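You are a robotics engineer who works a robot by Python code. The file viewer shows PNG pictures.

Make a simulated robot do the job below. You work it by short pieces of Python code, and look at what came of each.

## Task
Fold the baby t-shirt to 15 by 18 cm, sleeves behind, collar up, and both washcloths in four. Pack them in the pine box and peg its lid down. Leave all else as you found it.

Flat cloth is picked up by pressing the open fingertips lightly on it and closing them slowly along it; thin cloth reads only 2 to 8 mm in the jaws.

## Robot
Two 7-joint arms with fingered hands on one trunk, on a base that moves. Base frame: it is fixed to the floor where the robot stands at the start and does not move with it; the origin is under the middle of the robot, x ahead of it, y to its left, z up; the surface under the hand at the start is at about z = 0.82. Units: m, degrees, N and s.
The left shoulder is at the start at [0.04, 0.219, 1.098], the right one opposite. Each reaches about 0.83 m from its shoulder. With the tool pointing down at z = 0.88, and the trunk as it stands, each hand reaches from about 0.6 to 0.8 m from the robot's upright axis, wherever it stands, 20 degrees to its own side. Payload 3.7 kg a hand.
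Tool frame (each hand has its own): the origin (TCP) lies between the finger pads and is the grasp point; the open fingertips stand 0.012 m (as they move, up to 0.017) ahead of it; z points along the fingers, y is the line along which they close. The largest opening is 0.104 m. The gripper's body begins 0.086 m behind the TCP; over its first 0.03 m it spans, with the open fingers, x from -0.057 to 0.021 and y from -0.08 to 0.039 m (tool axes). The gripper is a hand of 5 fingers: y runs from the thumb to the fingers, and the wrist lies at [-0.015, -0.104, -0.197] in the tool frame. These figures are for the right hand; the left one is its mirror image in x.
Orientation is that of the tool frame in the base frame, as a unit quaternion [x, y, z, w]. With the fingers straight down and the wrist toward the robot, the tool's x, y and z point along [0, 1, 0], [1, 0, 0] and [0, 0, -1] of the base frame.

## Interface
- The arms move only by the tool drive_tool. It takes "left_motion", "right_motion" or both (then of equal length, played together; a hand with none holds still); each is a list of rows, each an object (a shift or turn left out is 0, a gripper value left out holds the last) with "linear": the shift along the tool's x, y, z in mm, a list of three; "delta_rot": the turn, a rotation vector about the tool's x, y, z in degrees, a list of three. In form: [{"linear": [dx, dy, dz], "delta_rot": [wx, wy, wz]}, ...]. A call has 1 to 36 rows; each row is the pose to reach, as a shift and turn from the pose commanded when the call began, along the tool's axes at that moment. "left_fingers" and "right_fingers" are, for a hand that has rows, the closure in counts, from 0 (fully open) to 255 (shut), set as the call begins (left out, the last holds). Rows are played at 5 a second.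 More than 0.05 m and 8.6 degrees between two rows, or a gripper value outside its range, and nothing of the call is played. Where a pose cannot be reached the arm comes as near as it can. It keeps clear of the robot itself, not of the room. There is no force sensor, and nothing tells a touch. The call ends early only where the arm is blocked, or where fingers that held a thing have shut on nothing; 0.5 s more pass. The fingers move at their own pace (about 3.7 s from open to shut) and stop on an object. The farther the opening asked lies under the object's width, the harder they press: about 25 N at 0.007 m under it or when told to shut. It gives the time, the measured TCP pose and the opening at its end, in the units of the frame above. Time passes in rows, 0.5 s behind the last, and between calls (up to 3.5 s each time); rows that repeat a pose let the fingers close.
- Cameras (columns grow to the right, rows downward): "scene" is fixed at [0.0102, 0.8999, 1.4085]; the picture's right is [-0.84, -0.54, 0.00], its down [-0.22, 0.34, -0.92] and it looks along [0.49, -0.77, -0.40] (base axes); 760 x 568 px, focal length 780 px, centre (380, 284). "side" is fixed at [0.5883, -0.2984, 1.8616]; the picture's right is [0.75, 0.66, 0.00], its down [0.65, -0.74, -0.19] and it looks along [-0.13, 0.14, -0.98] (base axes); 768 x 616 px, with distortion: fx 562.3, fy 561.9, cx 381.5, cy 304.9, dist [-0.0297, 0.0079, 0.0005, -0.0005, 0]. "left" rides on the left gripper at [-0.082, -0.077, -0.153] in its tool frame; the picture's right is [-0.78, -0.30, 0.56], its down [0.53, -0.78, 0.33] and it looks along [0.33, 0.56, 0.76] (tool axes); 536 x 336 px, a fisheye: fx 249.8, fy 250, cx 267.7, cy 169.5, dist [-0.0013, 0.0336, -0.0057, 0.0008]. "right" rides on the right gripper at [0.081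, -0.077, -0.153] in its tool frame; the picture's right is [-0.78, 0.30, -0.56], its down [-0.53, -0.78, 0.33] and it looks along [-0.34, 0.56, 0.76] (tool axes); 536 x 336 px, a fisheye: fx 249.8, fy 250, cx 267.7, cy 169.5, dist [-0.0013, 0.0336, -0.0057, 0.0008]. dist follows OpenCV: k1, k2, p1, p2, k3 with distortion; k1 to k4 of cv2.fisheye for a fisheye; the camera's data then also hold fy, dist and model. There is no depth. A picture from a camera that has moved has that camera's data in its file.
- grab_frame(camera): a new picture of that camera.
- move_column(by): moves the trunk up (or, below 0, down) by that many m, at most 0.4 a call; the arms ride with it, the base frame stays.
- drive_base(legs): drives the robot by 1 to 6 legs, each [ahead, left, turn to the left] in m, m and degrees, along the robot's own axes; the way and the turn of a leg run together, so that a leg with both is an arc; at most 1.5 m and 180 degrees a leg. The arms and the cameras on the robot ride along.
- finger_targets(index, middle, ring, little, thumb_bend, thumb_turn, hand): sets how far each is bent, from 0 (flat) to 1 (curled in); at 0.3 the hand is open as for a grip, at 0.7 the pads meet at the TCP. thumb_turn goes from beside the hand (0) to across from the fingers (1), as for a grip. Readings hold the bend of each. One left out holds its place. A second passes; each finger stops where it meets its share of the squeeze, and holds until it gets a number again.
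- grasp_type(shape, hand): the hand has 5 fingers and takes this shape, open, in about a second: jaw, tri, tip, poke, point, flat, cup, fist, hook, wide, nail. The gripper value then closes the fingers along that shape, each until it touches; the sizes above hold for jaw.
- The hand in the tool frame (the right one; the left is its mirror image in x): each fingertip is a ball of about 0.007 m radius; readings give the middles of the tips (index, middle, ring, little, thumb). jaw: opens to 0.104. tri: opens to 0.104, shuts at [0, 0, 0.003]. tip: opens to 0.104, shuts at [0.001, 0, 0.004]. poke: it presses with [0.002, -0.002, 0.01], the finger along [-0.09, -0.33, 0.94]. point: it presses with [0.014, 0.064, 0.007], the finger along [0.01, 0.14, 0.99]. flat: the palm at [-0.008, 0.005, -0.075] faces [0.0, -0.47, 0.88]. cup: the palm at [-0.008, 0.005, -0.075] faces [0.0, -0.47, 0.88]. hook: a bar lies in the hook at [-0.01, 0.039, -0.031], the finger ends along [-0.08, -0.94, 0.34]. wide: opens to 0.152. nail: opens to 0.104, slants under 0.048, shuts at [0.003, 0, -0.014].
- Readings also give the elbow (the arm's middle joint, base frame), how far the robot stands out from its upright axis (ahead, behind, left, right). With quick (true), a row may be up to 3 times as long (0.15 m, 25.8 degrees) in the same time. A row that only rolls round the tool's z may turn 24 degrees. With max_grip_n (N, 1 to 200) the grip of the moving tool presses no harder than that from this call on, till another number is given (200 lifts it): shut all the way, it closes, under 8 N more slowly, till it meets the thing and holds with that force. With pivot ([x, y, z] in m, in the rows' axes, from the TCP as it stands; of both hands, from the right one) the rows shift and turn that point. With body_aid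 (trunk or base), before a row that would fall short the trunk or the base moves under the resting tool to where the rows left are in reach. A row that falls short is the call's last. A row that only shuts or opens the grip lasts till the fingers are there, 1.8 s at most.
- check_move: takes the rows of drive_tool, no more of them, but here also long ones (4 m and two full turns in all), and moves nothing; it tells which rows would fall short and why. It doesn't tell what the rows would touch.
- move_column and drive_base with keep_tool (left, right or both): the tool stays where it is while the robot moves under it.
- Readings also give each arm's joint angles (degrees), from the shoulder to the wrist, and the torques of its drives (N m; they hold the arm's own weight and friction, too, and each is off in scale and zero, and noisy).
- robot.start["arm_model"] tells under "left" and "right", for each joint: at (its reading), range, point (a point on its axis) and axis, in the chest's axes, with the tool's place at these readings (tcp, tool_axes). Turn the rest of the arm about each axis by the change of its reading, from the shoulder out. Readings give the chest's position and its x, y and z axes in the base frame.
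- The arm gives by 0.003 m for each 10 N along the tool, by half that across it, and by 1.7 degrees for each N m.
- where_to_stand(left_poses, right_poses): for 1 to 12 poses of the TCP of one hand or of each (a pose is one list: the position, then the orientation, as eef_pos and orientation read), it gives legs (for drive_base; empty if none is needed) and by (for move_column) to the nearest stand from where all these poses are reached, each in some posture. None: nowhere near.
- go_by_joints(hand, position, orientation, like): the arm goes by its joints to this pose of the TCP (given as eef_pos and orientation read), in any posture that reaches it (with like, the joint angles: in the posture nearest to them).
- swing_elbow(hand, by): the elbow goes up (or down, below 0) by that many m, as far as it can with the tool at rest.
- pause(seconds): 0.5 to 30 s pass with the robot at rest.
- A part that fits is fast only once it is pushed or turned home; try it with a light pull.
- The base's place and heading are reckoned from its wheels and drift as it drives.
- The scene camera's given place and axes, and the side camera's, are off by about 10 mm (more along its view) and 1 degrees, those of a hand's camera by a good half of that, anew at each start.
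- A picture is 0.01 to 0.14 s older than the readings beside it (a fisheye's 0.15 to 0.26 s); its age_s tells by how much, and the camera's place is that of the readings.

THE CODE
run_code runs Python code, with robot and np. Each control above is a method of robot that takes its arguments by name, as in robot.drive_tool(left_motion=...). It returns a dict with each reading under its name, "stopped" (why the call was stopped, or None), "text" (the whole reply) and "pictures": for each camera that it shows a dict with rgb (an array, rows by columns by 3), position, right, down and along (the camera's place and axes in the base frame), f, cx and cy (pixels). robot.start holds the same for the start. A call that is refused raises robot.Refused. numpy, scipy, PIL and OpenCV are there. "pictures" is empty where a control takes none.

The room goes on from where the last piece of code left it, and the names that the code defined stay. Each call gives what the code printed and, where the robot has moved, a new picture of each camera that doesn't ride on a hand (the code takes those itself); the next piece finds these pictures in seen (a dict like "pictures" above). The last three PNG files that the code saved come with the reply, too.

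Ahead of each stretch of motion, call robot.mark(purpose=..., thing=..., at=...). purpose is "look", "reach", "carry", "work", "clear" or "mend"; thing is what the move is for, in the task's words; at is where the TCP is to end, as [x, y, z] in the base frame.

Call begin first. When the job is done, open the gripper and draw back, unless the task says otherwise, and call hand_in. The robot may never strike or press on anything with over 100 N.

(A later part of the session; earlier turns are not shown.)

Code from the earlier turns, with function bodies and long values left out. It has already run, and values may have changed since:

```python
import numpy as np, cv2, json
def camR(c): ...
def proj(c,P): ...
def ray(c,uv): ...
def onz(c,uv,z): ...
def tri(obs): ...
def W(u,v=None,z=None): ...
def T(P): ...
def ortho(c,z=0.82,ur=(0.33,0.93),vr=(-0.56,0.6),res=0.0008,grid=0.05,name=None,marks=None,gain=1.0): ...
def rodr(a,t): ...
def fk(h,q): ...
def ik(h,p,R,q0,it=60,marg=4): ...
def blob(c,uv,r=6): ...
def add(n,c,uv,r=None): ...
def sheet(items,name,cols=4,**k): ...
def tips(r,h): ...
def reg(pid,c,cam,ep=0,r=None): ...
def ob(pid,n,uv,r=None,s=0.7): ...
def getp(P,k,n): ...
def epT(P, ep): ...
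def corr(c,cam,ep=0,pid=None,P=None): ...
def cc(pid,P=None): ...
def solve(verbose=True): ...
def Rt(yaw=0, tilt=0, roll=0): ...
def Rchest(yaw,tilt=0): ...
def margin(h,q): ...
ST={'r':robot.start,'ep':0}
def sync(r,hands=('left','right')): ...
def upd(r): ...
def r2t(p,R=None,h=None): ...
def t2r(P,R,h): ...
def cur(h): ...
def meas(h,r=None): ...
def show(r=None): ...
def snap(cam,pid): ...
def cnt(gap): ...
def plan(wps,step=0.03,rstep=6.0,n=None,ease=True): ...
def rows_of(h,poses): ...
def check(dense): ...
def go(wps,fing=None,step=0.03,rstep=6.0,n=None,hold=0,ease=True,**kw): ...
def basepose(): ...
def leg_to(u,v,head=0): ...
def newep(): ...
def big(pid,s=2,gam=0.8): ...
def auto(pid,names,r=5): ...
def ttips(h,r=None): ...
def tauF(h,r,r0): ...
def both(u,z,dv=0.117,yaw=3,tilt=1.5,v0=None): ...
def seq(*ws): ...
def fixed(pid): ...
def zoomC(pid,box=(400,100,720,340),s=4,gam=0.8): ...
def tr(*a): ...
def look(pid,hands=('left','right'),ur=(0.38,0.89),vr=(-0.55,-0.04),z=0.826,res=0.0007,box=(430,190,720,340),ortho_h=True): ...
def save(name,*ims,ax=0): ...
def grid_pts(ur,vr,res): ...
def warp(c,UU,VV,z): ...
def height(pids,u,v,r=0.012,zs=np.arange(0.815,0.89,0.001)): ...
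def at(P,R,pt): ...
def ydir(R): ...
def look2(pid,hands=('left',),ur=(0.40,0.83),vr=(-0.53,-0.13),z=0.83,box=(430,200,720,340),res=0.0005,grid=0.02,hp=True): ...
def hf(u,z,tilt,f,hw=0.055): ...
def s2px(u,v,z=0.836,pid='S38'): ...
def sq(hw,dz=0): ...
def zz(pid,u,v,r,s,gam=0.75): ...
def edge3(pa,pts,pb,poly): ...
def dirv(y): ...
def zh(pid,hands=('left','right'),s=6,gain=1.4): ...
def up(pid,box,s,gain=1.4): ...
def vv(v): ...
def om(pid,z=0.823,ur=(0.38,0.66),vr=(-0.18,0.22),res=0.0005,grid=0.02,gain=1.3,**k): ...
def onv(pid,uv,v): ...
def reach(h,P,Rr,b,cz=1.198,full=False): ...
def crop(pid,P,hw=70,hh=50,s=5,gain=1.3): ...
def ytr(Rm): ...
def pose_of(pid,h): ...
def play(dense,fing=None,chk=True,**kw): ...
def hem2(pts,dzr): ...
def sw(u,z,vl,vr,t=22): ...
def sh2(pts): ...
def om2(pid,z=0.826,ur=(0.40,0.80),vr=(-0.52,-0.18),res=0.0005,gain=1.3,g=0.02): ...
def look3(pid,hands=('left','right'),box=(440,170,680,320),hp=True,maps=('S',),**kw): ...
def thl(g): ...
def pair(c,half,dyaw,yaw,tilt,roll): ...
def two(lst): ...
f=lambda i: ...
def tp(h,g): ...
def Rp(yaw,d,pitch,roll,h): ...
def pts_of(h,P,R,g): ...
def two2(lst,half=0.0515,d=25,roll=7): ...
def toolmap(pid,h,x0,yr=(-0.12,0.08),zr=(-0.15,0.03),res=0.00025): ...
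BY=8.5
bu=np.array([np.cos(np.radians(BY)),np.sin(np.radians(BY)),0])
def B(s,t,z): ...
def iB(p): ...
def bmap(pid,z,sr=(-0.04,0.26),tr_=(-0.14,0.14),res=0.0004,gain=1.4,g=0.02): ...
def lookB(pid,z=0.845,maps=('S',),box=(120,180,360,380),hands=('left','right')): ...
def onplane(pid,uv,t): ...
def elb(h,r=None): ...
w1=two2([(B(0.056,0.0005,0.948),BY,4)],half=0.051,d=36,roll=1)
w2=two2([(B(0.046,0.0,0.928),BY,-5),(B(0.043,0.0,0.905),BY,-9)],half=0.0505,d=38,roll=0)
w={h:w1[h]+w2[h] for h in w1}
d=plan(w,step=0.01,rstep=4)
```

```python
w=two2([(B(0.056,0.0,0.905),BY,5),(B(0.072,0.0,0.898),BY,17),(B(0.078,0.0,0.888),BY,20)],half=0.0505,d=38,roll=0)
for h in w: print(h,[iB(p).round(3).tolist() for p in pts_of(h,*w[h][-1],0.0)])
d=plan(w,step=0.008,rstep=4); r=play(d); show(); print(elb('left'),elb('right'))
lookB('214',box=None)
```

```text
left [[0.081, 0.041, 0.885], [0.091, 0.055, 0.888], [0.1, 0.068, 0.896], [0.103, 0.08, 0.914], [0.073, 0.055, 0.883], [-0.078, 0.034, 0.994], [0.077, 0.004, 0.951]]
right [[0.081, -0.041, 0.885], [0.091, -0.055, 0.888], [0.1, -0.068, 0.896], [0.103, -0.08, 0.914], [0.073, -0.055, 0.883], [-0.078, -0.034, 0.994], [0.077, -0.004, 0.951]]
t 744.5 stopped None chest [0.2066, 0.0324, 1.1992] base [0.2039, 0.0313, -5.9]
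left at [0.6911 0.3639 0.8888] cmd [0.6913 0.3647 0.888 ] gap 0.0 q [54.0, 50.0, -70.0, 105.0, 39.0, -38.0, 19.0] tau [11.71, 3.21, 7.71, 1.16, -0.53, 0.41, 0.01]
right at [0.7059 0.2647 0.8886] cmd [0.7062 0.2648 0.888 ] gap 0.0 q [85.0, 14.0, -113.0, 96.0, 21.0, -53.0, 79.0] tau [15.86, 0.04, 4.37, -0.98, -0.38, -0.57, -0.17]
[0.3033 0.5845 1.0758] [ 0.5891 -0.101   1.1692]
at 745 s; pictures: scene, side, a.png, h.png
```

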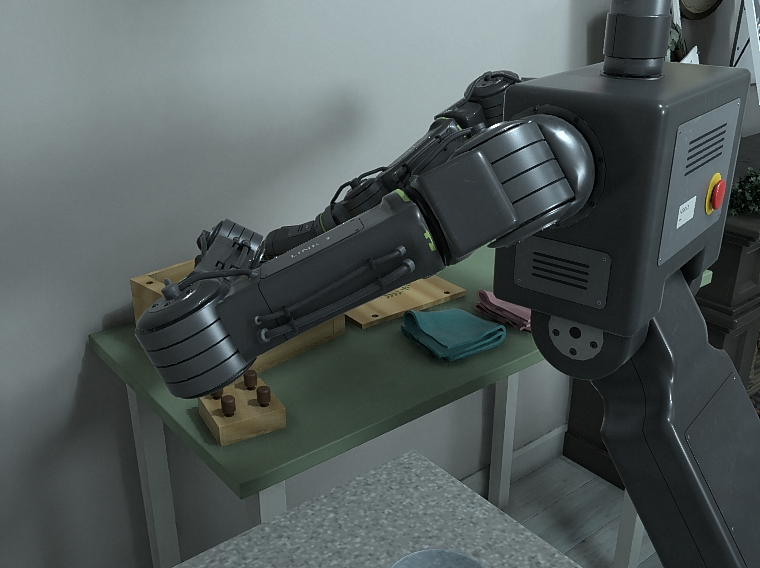

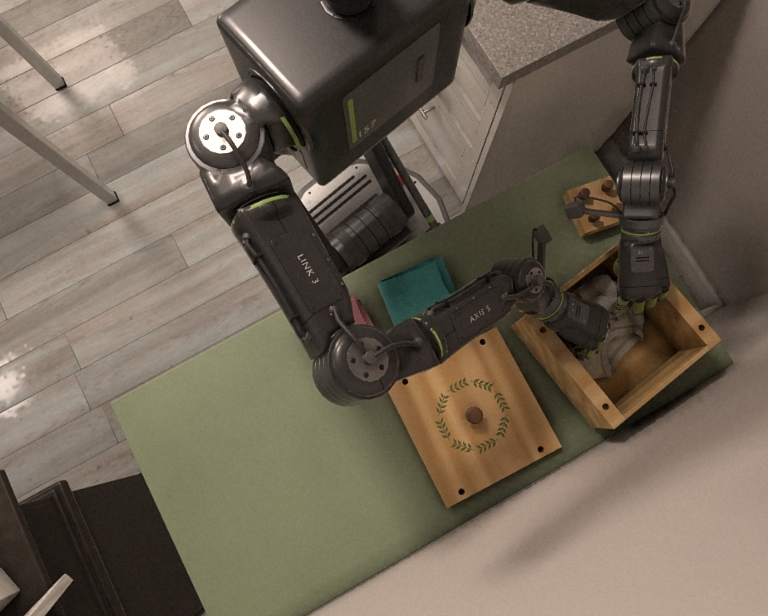

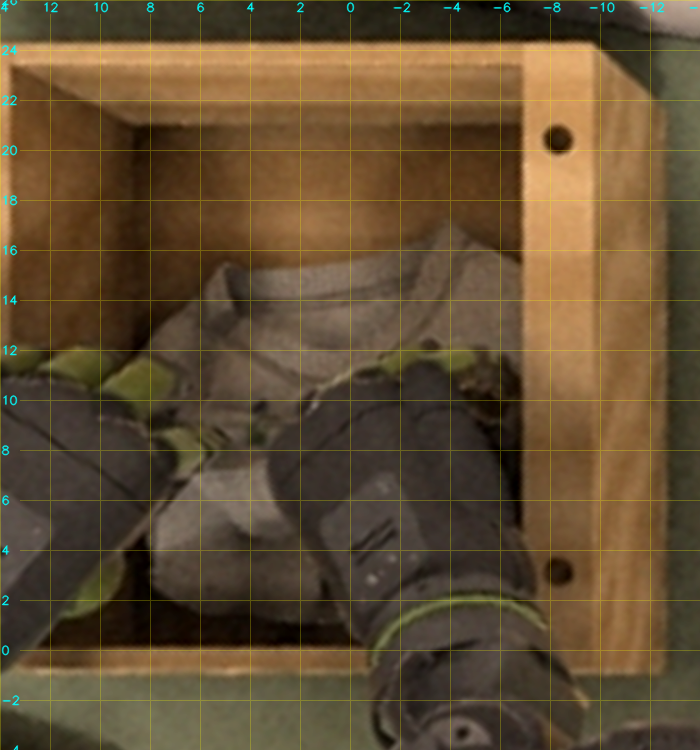

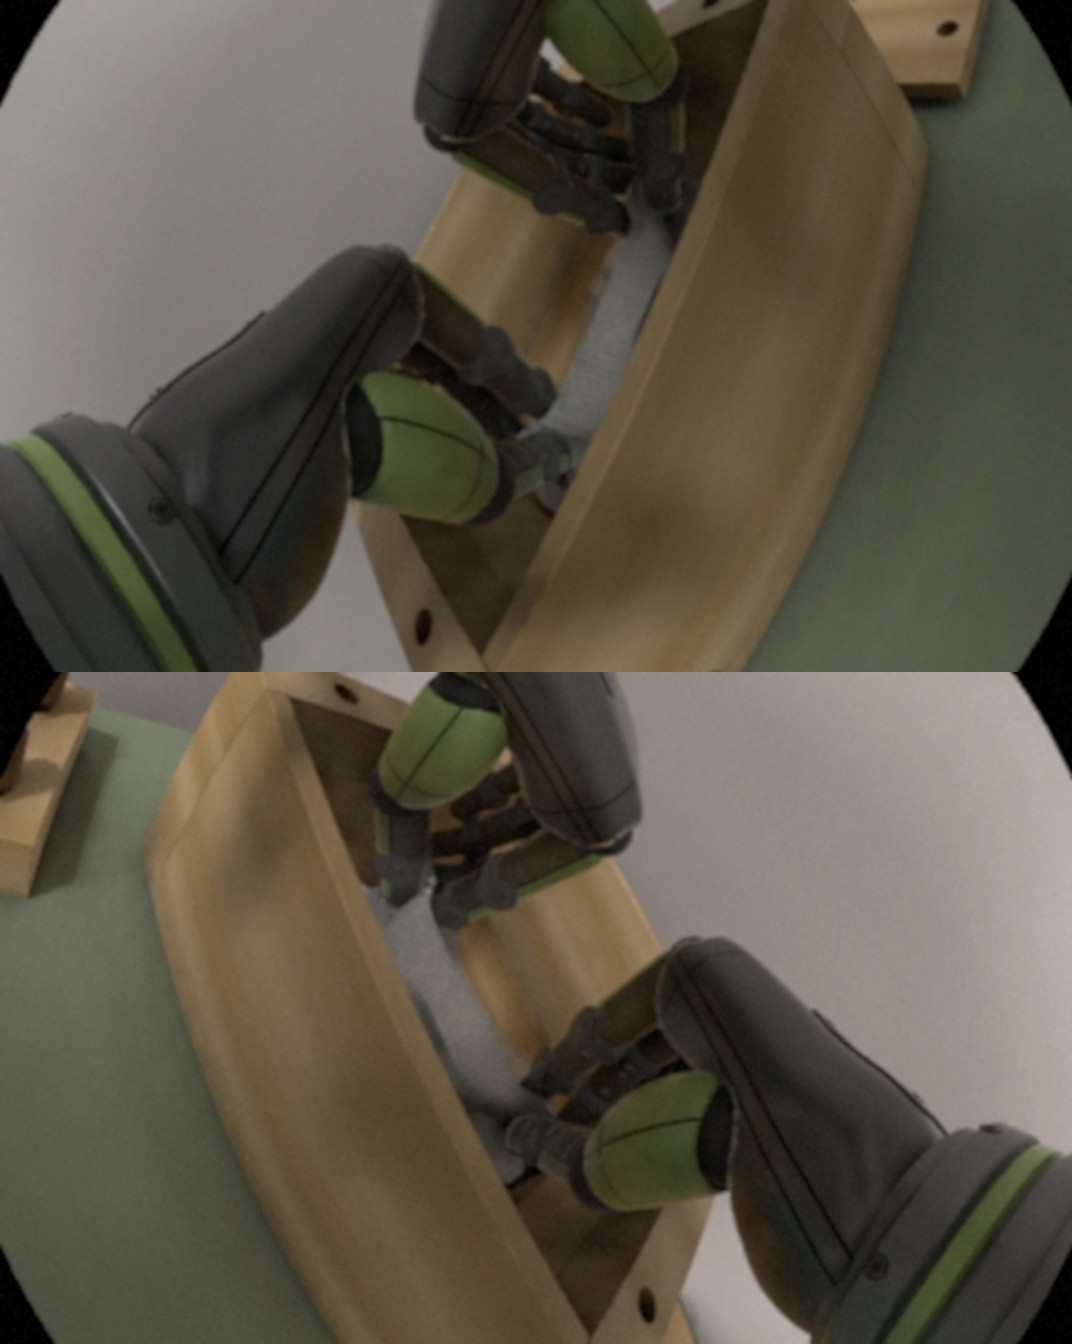

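```python
robot.mark(purpose='mend',thing='baby t-shirt',at=W(*B(0.13,0.05,0.857)).tolist())
rf=ST['r']
w=two2([(B(0.086,0.0,0.874),BY,10),(B(0.088,0.0,0.860),BY,5)],half=0.0505,d=38,roll=0)
d=plan(w,step=0.006,rstep=3); r=play(d); show(); print(elb('left'),elb('right'))
print([iB(p) for p in ttips('left')],[iB(p) for p in ttips('right')])
lookB('215',box=None)
```

```text
t 746.6 stopped None chest [0.2064, 0.0323, 1.199] base [0.2039, 0.0313, -5.9]
left at [0.7014 0.3652 0.8626] cmd [0.7012 0.3661 0.86  ] gap 0.0 q [61.0, 44.0, -75.0, 91.0, 63.0, -44.0, 5.0] tau [10.51, 2.0, 5.76, 0.72, -0.29, -0.08, 0.03]
right at [0.7159 0.2665 0.8614] cmd [0.7161 0.2663 0.86  ] gap 0.0 q [87.0, 12.0, -115.0, 83.0, 47.0, -40.0, 65.0] tau [15.6, 0.34, 3.77, -1.61, -0.25, -0.33, -0.13]
[0.3427 0.5672 1.0867] [ 0.5891 -0.085   1.1787]
[array([0.0878, 0.0394, 0.8568]), array([0.0986, 0.0571, 0.8594]), array([0.1057, 0.072 , 0.8628]), array([0.1146, 0.0811, 0.8767]), array([0.0806, 0.0535, 0.8591])] [array([ 0.0911, -0.0406,  0.8567]), array([ 0.098 , -0.0587,  0.8572]), array([ 0.1047, -0.072 ,  0.8632]), array([ 0.1137, -0.0819,  0.8755]), array([ 0.0798, -0.0538,  0.8584])]
at 747 s; pictures: scene, side, a.png, h.png
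```

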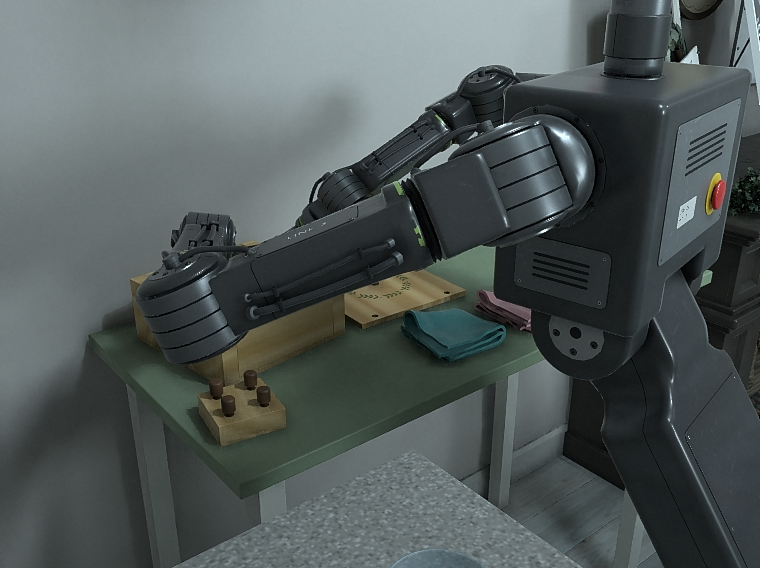

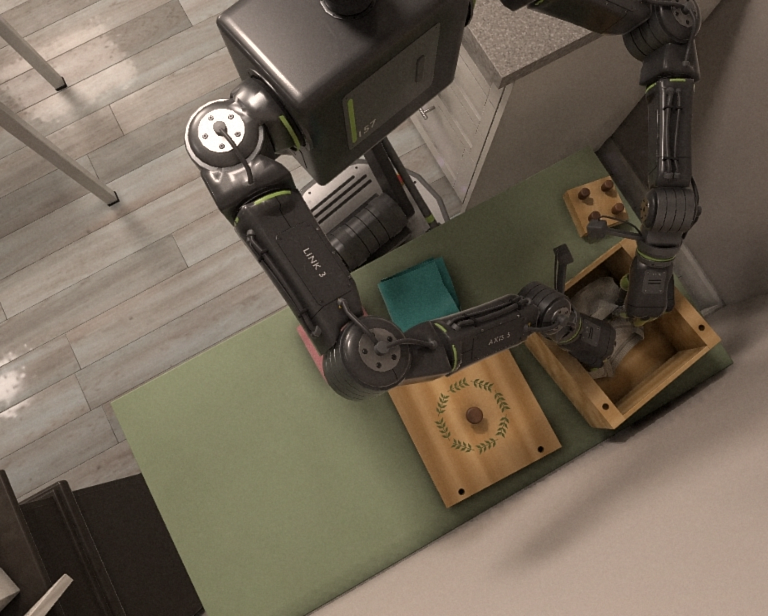

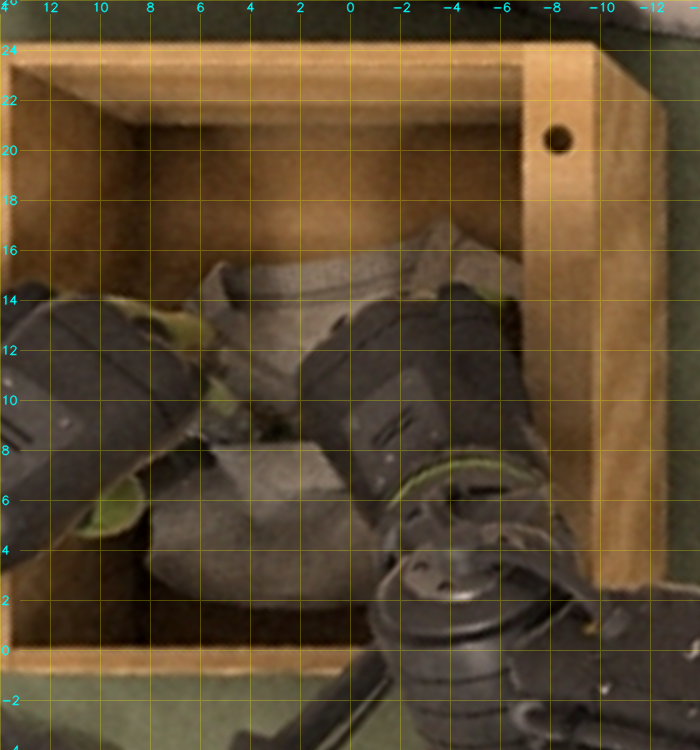

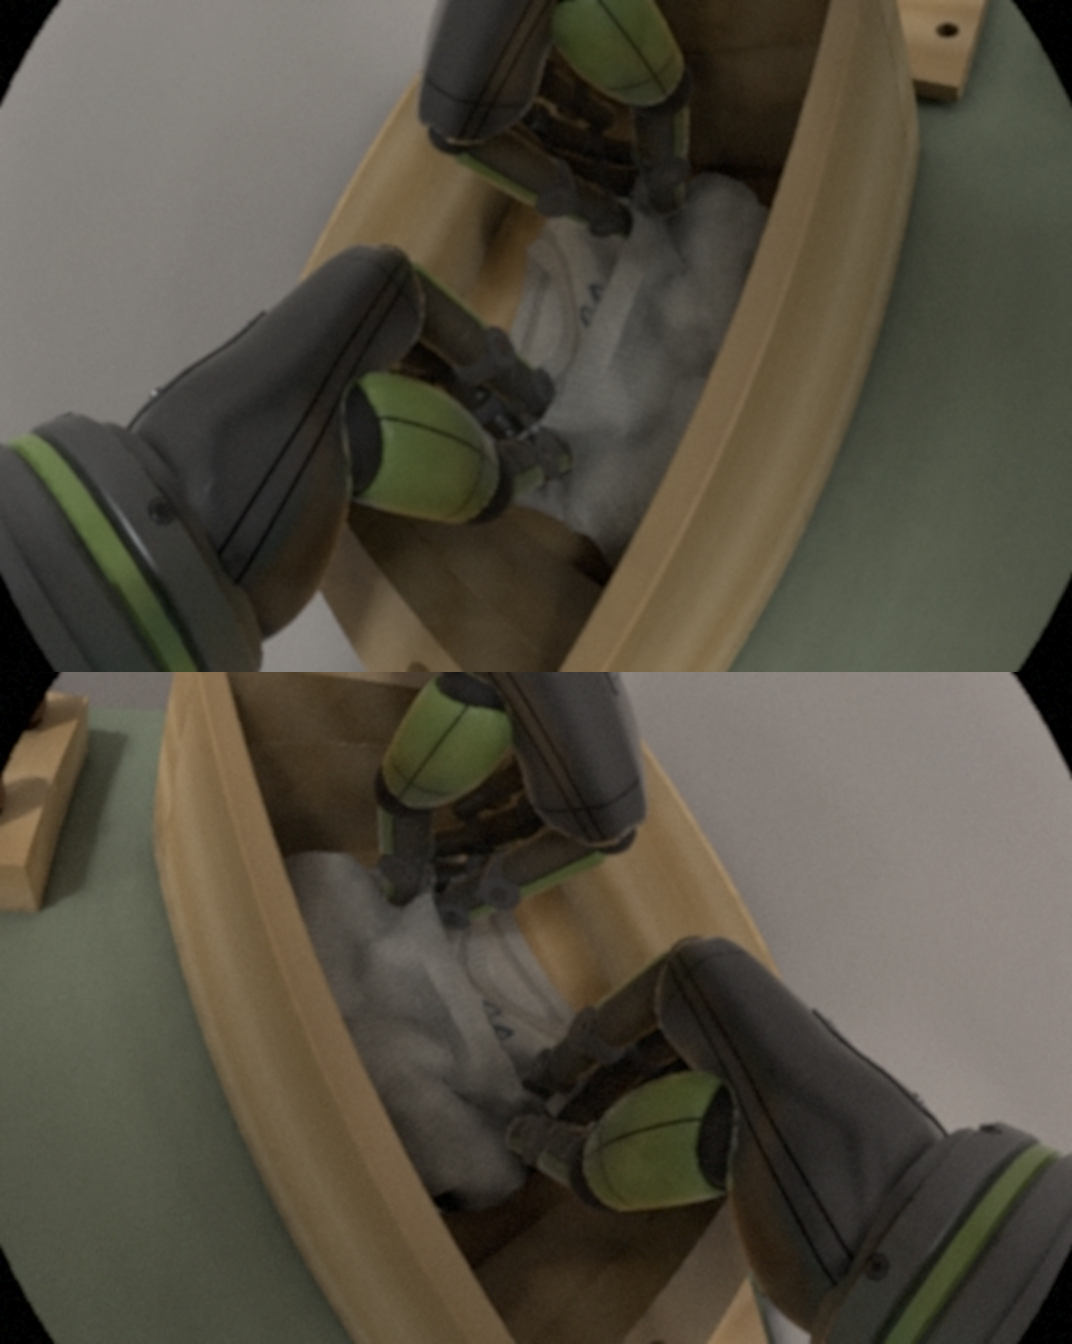

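```python
Pl,RL=cur('left'); Pr,RR=cur('right')
r=go({'left':[(Pl+bu*0.046+[0,0,0.0012],RL)],'right':[(Pr+bu*0.041+[0,0,0.0003],RR)]},step=0.007); show()
lookB('216',box=None)
```

```text
t 752.8 stopped None chest [0.2068, 0.0323, 1.1986] base [0.2039, 0.0313, -5.9]
left at [0.746  0.372  0.8626] cmd [0.7466 0.3729 0.8612] gap 0.0 q [65.0, 37.0, -76.0, 78.0, 70.0, -43.0, -4.0] tau [13.47, 2.2, 6.77, 0.62, -0.63, 0.47, 0.08]
right at [0.7569 0.2725 0.8605] cmd [0.7566 0.2723 0.8603] gap 0.0 q [88.0, 8.0, -116.0, 71.0, 57.0, -34.0, 55.0] tau [17.26, 0.52, 3.82, -2.15, -0.31, -0.23, -0.12]
at 753 s; pictures: scene, side, a.png, h.png
```

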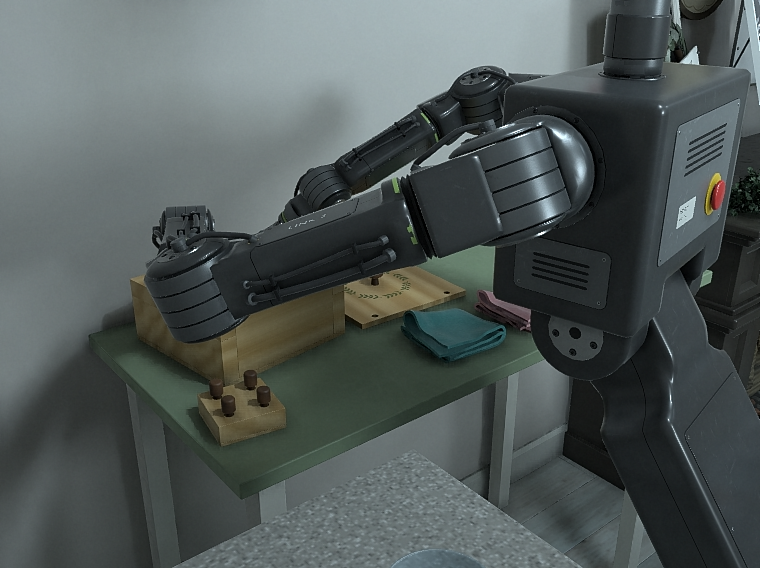

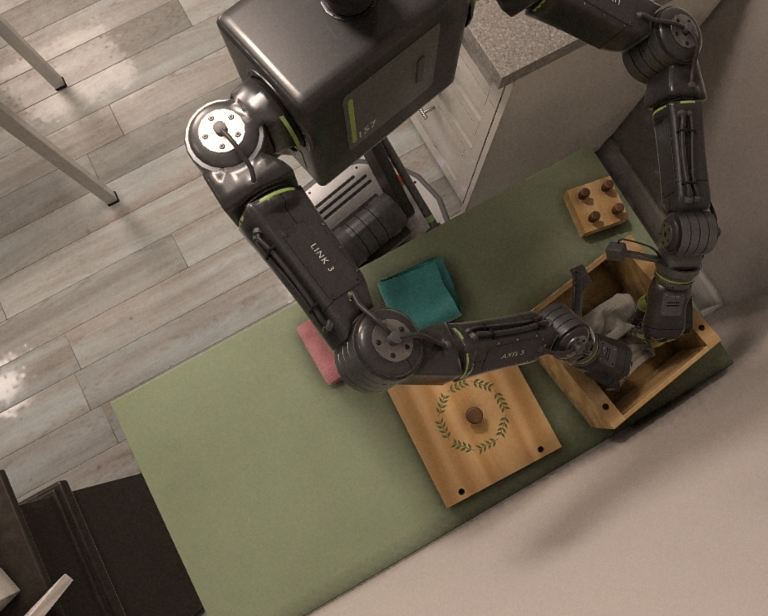

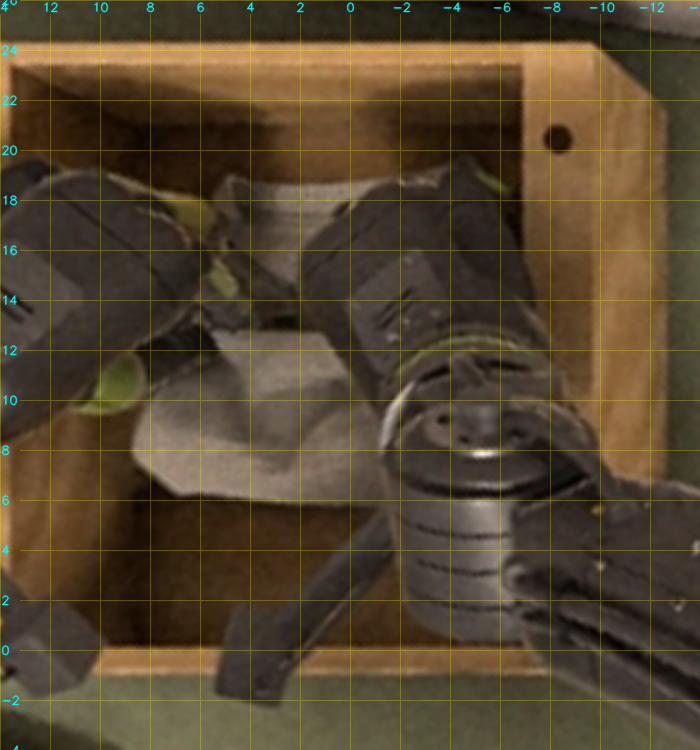

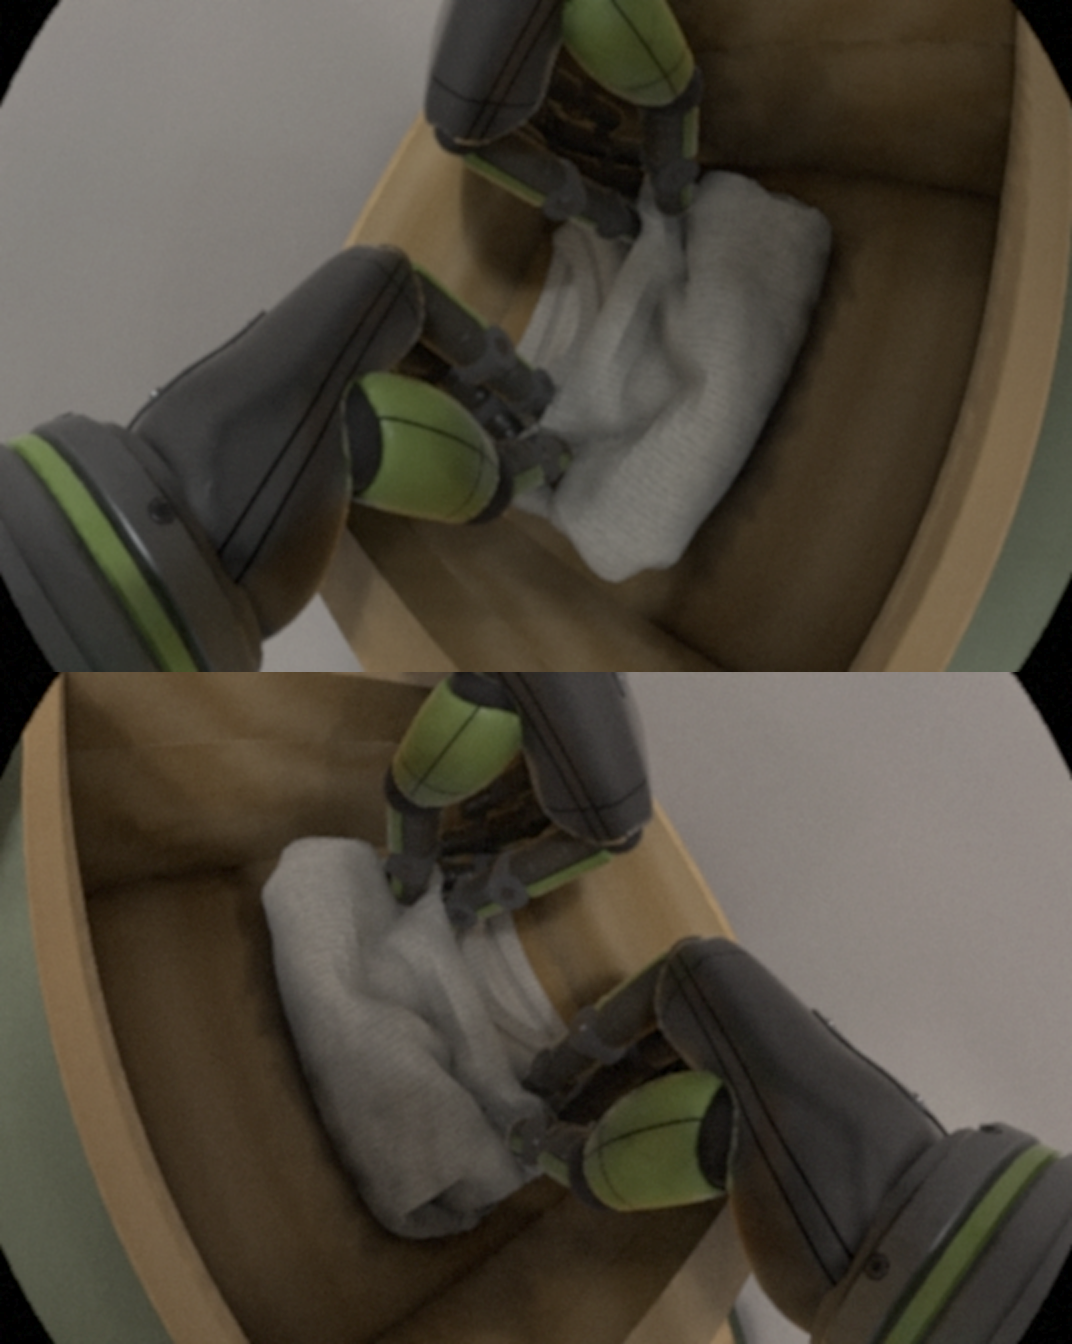

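```python
Pl,RL=cur('left'); Pr,RR=cur('right')
r=go({'left':[(Pl+bu*0.015+[0,0,-0.0007],RL)],'right':[(Pr+bu*0.013+[0,0,-0.0005],RR)]},n=3,ease=False)
fixed('217')
robot.mark(purpose='work',thing='baby t-shirt',at=W(*B(0.04,0.05,0.875)).tolist())
w=two2([(B(0.143,0.0,0.880),BY,7),(B(0.122,0.0,0.905),BY,10),(B(0.088,0.0,0.908),BY,12),(B(0.060,0.0,0.892),BY,10)],half=0.0505,d=38,roll=0)
d=plan(w,step=0.012,rstep=3); r=play(d); show(); print(elb('left'),elb('right'))
lookB('218',box=None)
save('a.png',bmap('S217',0.845),bmap('S218',0.845),ax=1)
```

```text
t 758.4 stopped None chest [0.2068, 0.0326, 1.1981] base [0.2039, 0.0313, -5.9]
left at [0.6732 0.3618 0.8925] cmd [0.6735 0.362  0.892 ] gap 0.0 q [61.0, 50.0, -75.0, 104.0, 54.0, -44.0, 14.0] tau [11.88, 3.18, 7.93, 1.56, -0.5, 0.43, 0.03]
right at [0.6881 0.2621 0.8924] cmd [0.6884 0.2621 0.892 ] gap 0.0 q [91.0, 14.0, -114.0, 95.0, 37.0, -48.0, 75.0] tau [16.02, 1.11, 4.29, -1.06, -0.44, -0.52, -0.08]
[0.3147 0.5884 1.0968] [ 0.5903 -0.0984  1.1958]
at 759 s; pictures: scene, side, h.png, a.png
```

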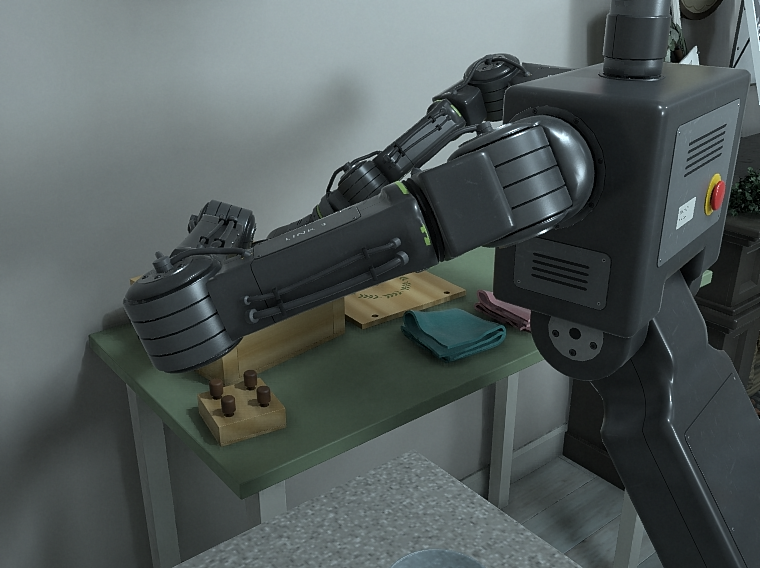

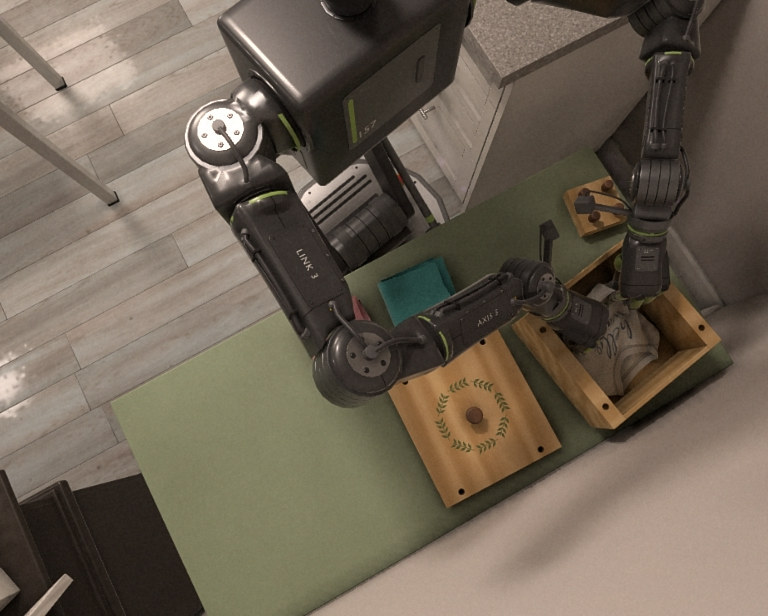

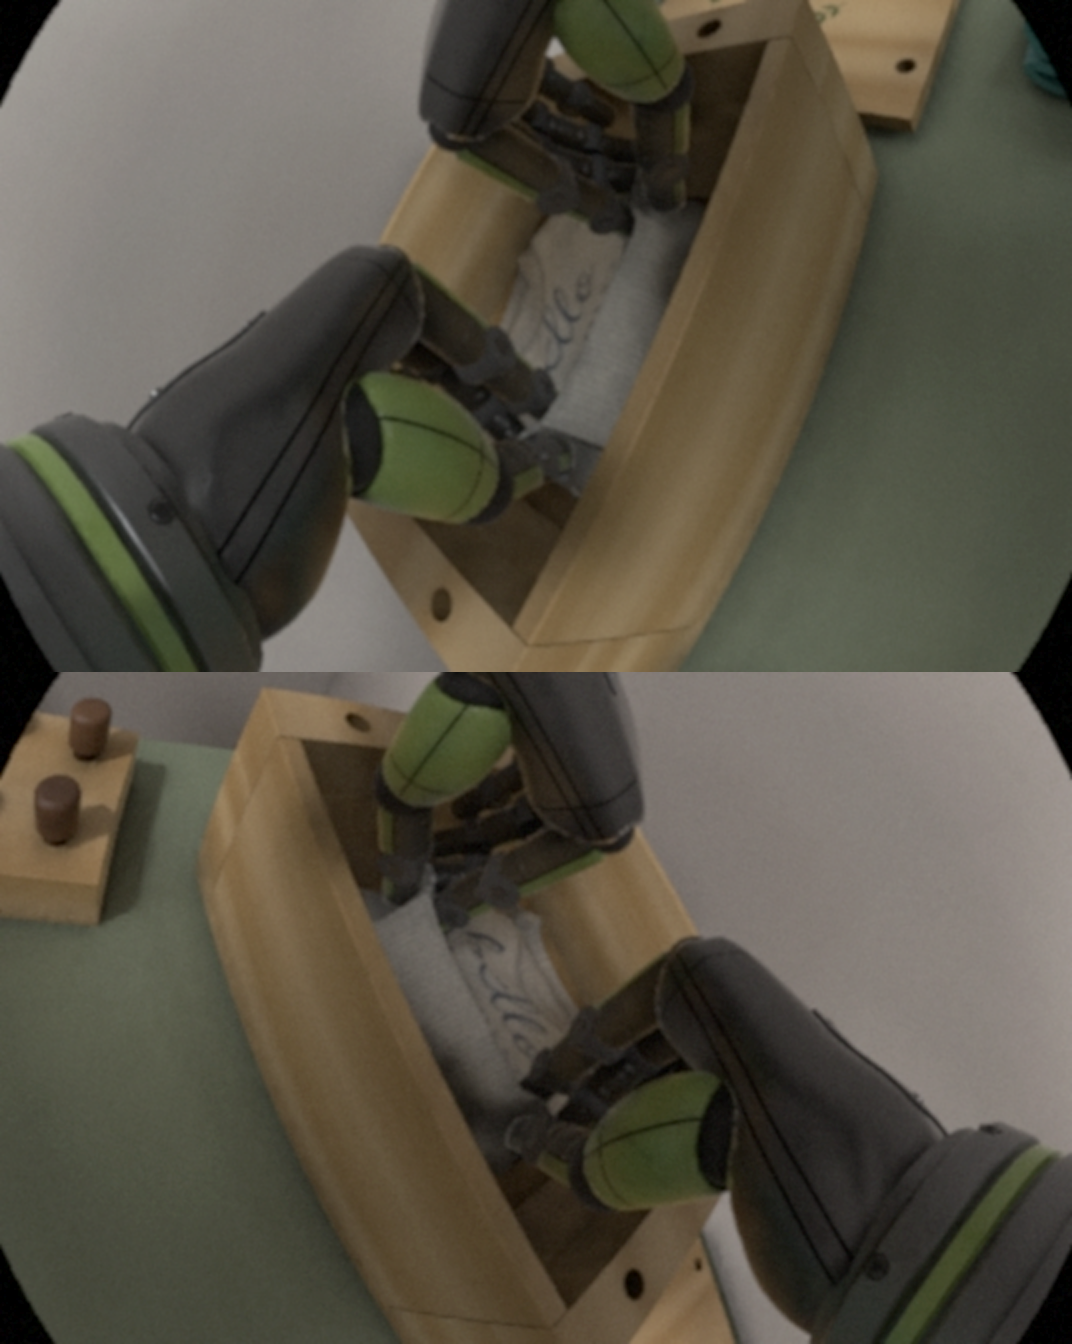

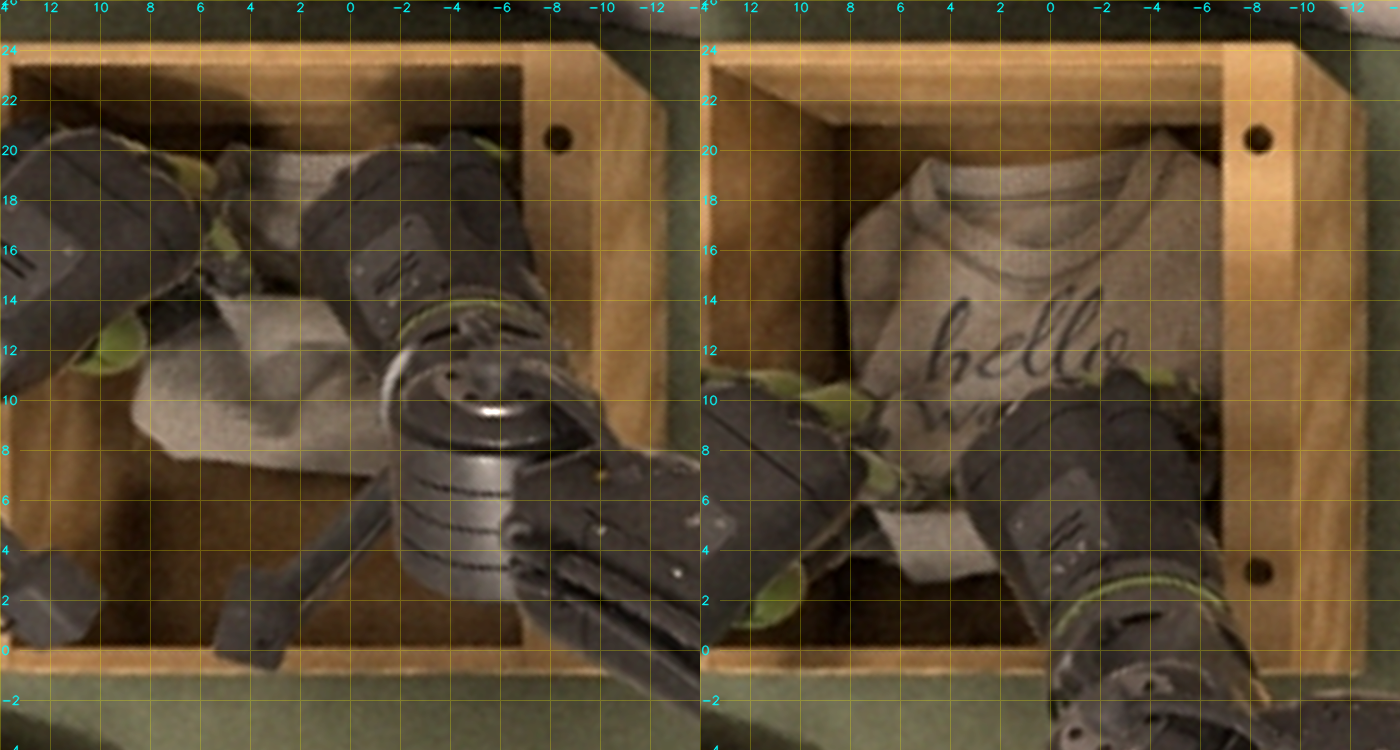

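```python
w=two2([(B(0.049,0.0,0.878),BY,2),(B(0.042,0.0,0.863),BY,-5)],half=0.0508,d=38,roll=0)
d=plan(w,step=0.008,rstep=3); r=play(d); print(meas('left'),meas('right')); fixed('219')
robot.mark(purpose='clear',thing='baby t-shirt',at=W(*B(0.03,0.06,0.97)).tolist())
r=play({h:[cur(h)]*7 for h in ('left','right')},fing={'left':cnt(0.018),'right':cnt(0.018)}); show()
lookB('220',box=None)
save('a.png',bmap('S219',0.845),bmap('S220',0.845),ax=1)
```

```text
[0.6556 0.3587 0.8639] [0.6705 0.2591 0.8634]
t 767.8 stopped None chest [0.2068, 0.0322, 1.2006] base [0.2039, 0.0313, -5.9]
left at [0.6568 0.3575 0.8641] cmd [0.6556 0.3596 0.863 ] gap 0.0124 q [63.0, 46.0, -76.0, 95.0, 70.0, -52.0, 7.0] tau [12.59, 0.92, 7.7, 2.18, -0.12, 0.68, 0.18]
right at [0.6715 0.2572 0.8632] cmd [0.6706 0.2592 0.863 ] gap 0.0193 q [90.0, 12.0, -116.0, 87.0, 62.0, -40.0, 60.0] tau [16.88, 0.13, 4.59, -1.24, -0.11, 0.38, -0.13]
at 768 s; pictures: scene, side, h.png, a.png
```

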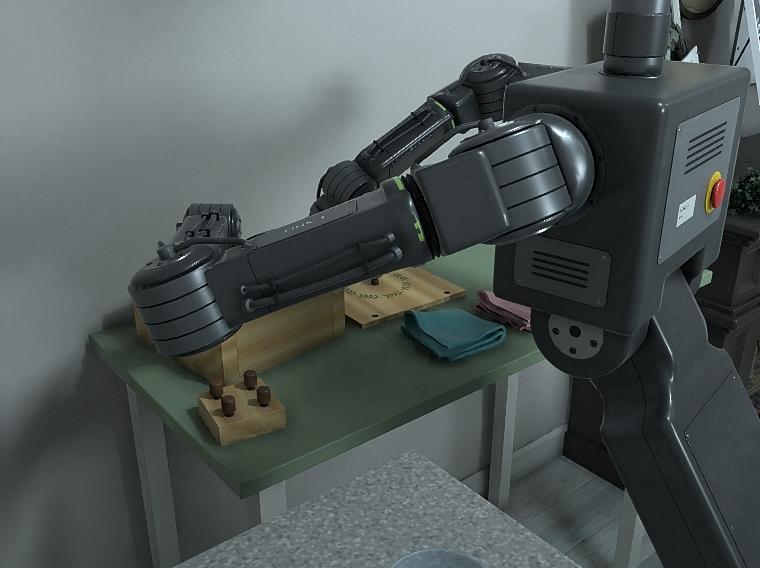

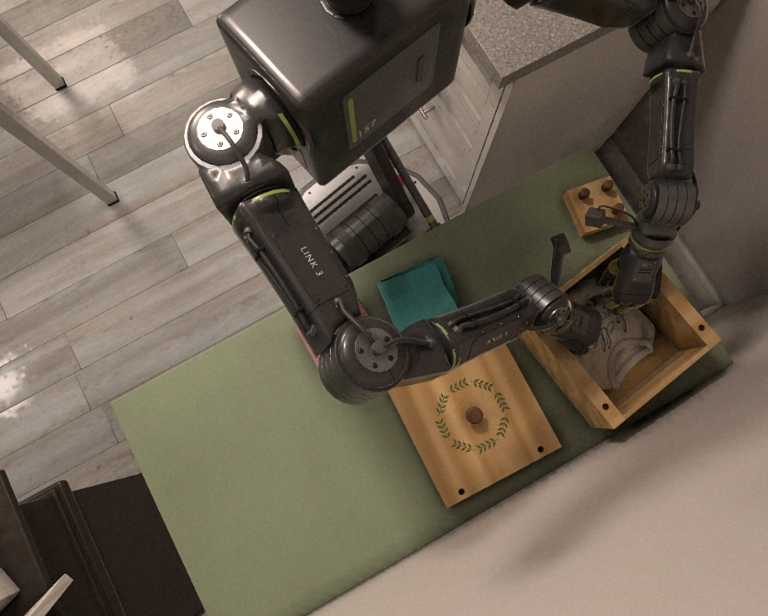

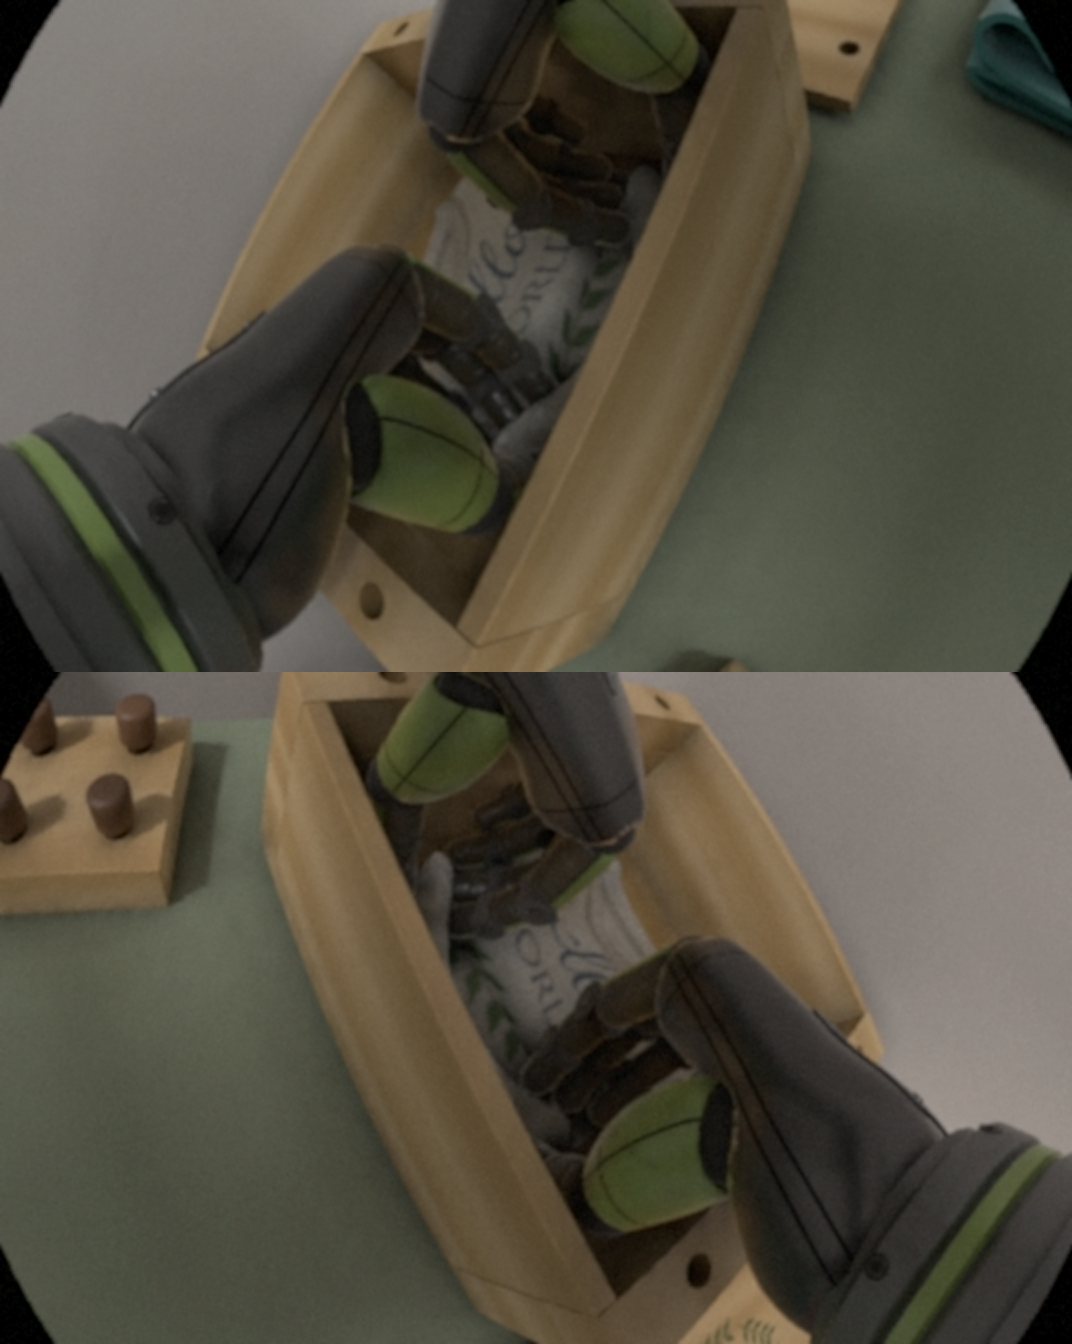

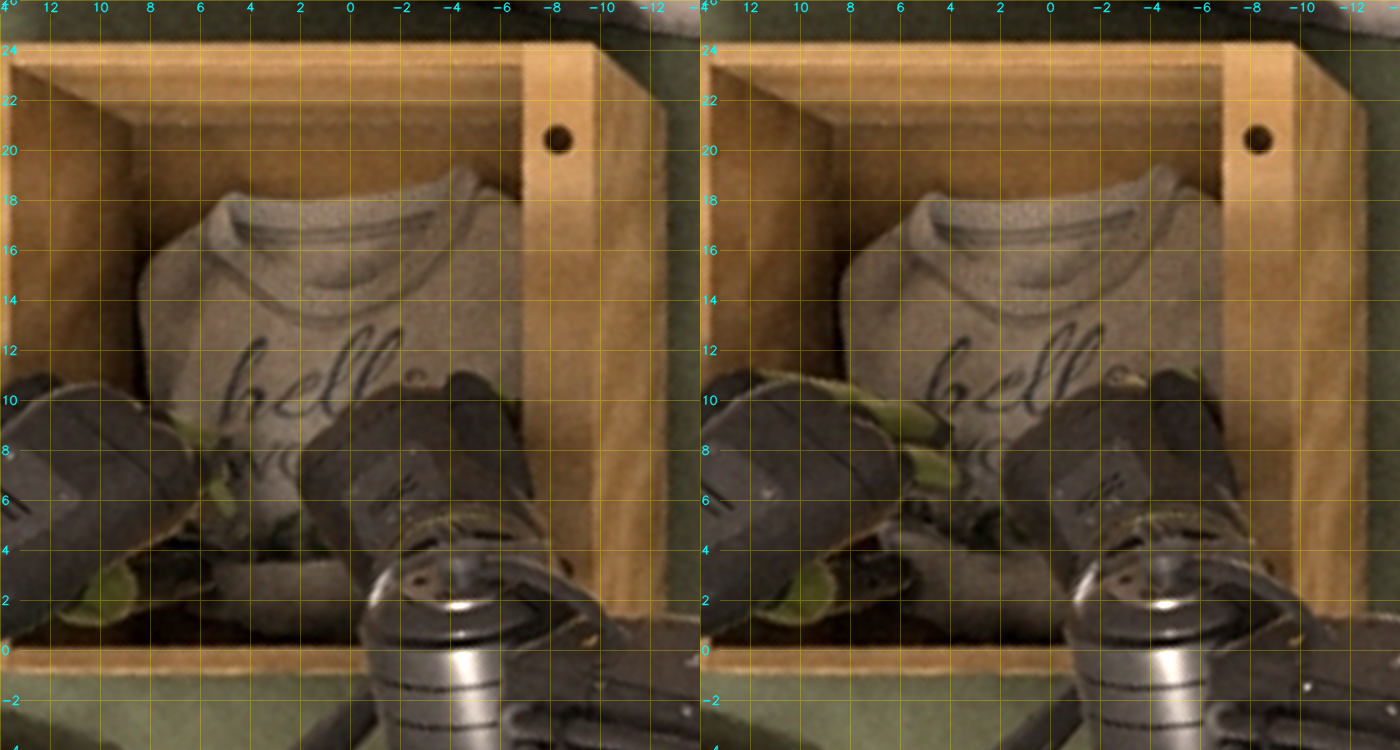

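```python
w=two2([(B(0.042,0.0,0.895),BY,-5),(B(0.042,0.0,0.95),BY,-4)],half=0.051,d=38,roll=0)
w['left'].append((np.array([0.60,0.42,1.0]),Rt(-25,-5,0))); w['right'].append((B(0.02,-0.085,0.995),Rt(42,-5,0)))
d=plan(w,step=0.022,rstep=5); r=play(d,fing={'left':cnt(0.022),'right':cnt(0.022)}); show(); print(elb('left'),elb('right'))
lookB('221',maps=('S','R'),z=0.85)
```

```text
t 770.5 stopped None chest [0.2064, 0.0325, 1.1977] base [0.2039, 0.0313, -5.9]
left at [0.6003 0.4171 1.0014] cmd [0.6  0.42 1.  ] gap 0.0205 q [76.0, 62.0, -70.0, 111.0, 80.0, -68.0, 12.0] tau [11.34, 1.03, 7.95, 0.32, -0.09, 0.54, 0.11]
right at [0.6546 0.2201 0.9957] cmd [0.6539 0.2221 0.995 ] gap 0.0225 q [107.0, 20.0, -110.0, 102.0, 74.0, -54.0, 62.0] tau [15.44, -0.4, 5.14, -2.04, -0.33, 0.12, 0.04]
[0.2801 0.619  1.1618] [ 0.5785 -0.133   1.284 ]
at 770 s; pictures: scene, side, a.png, c.png, h.png
```

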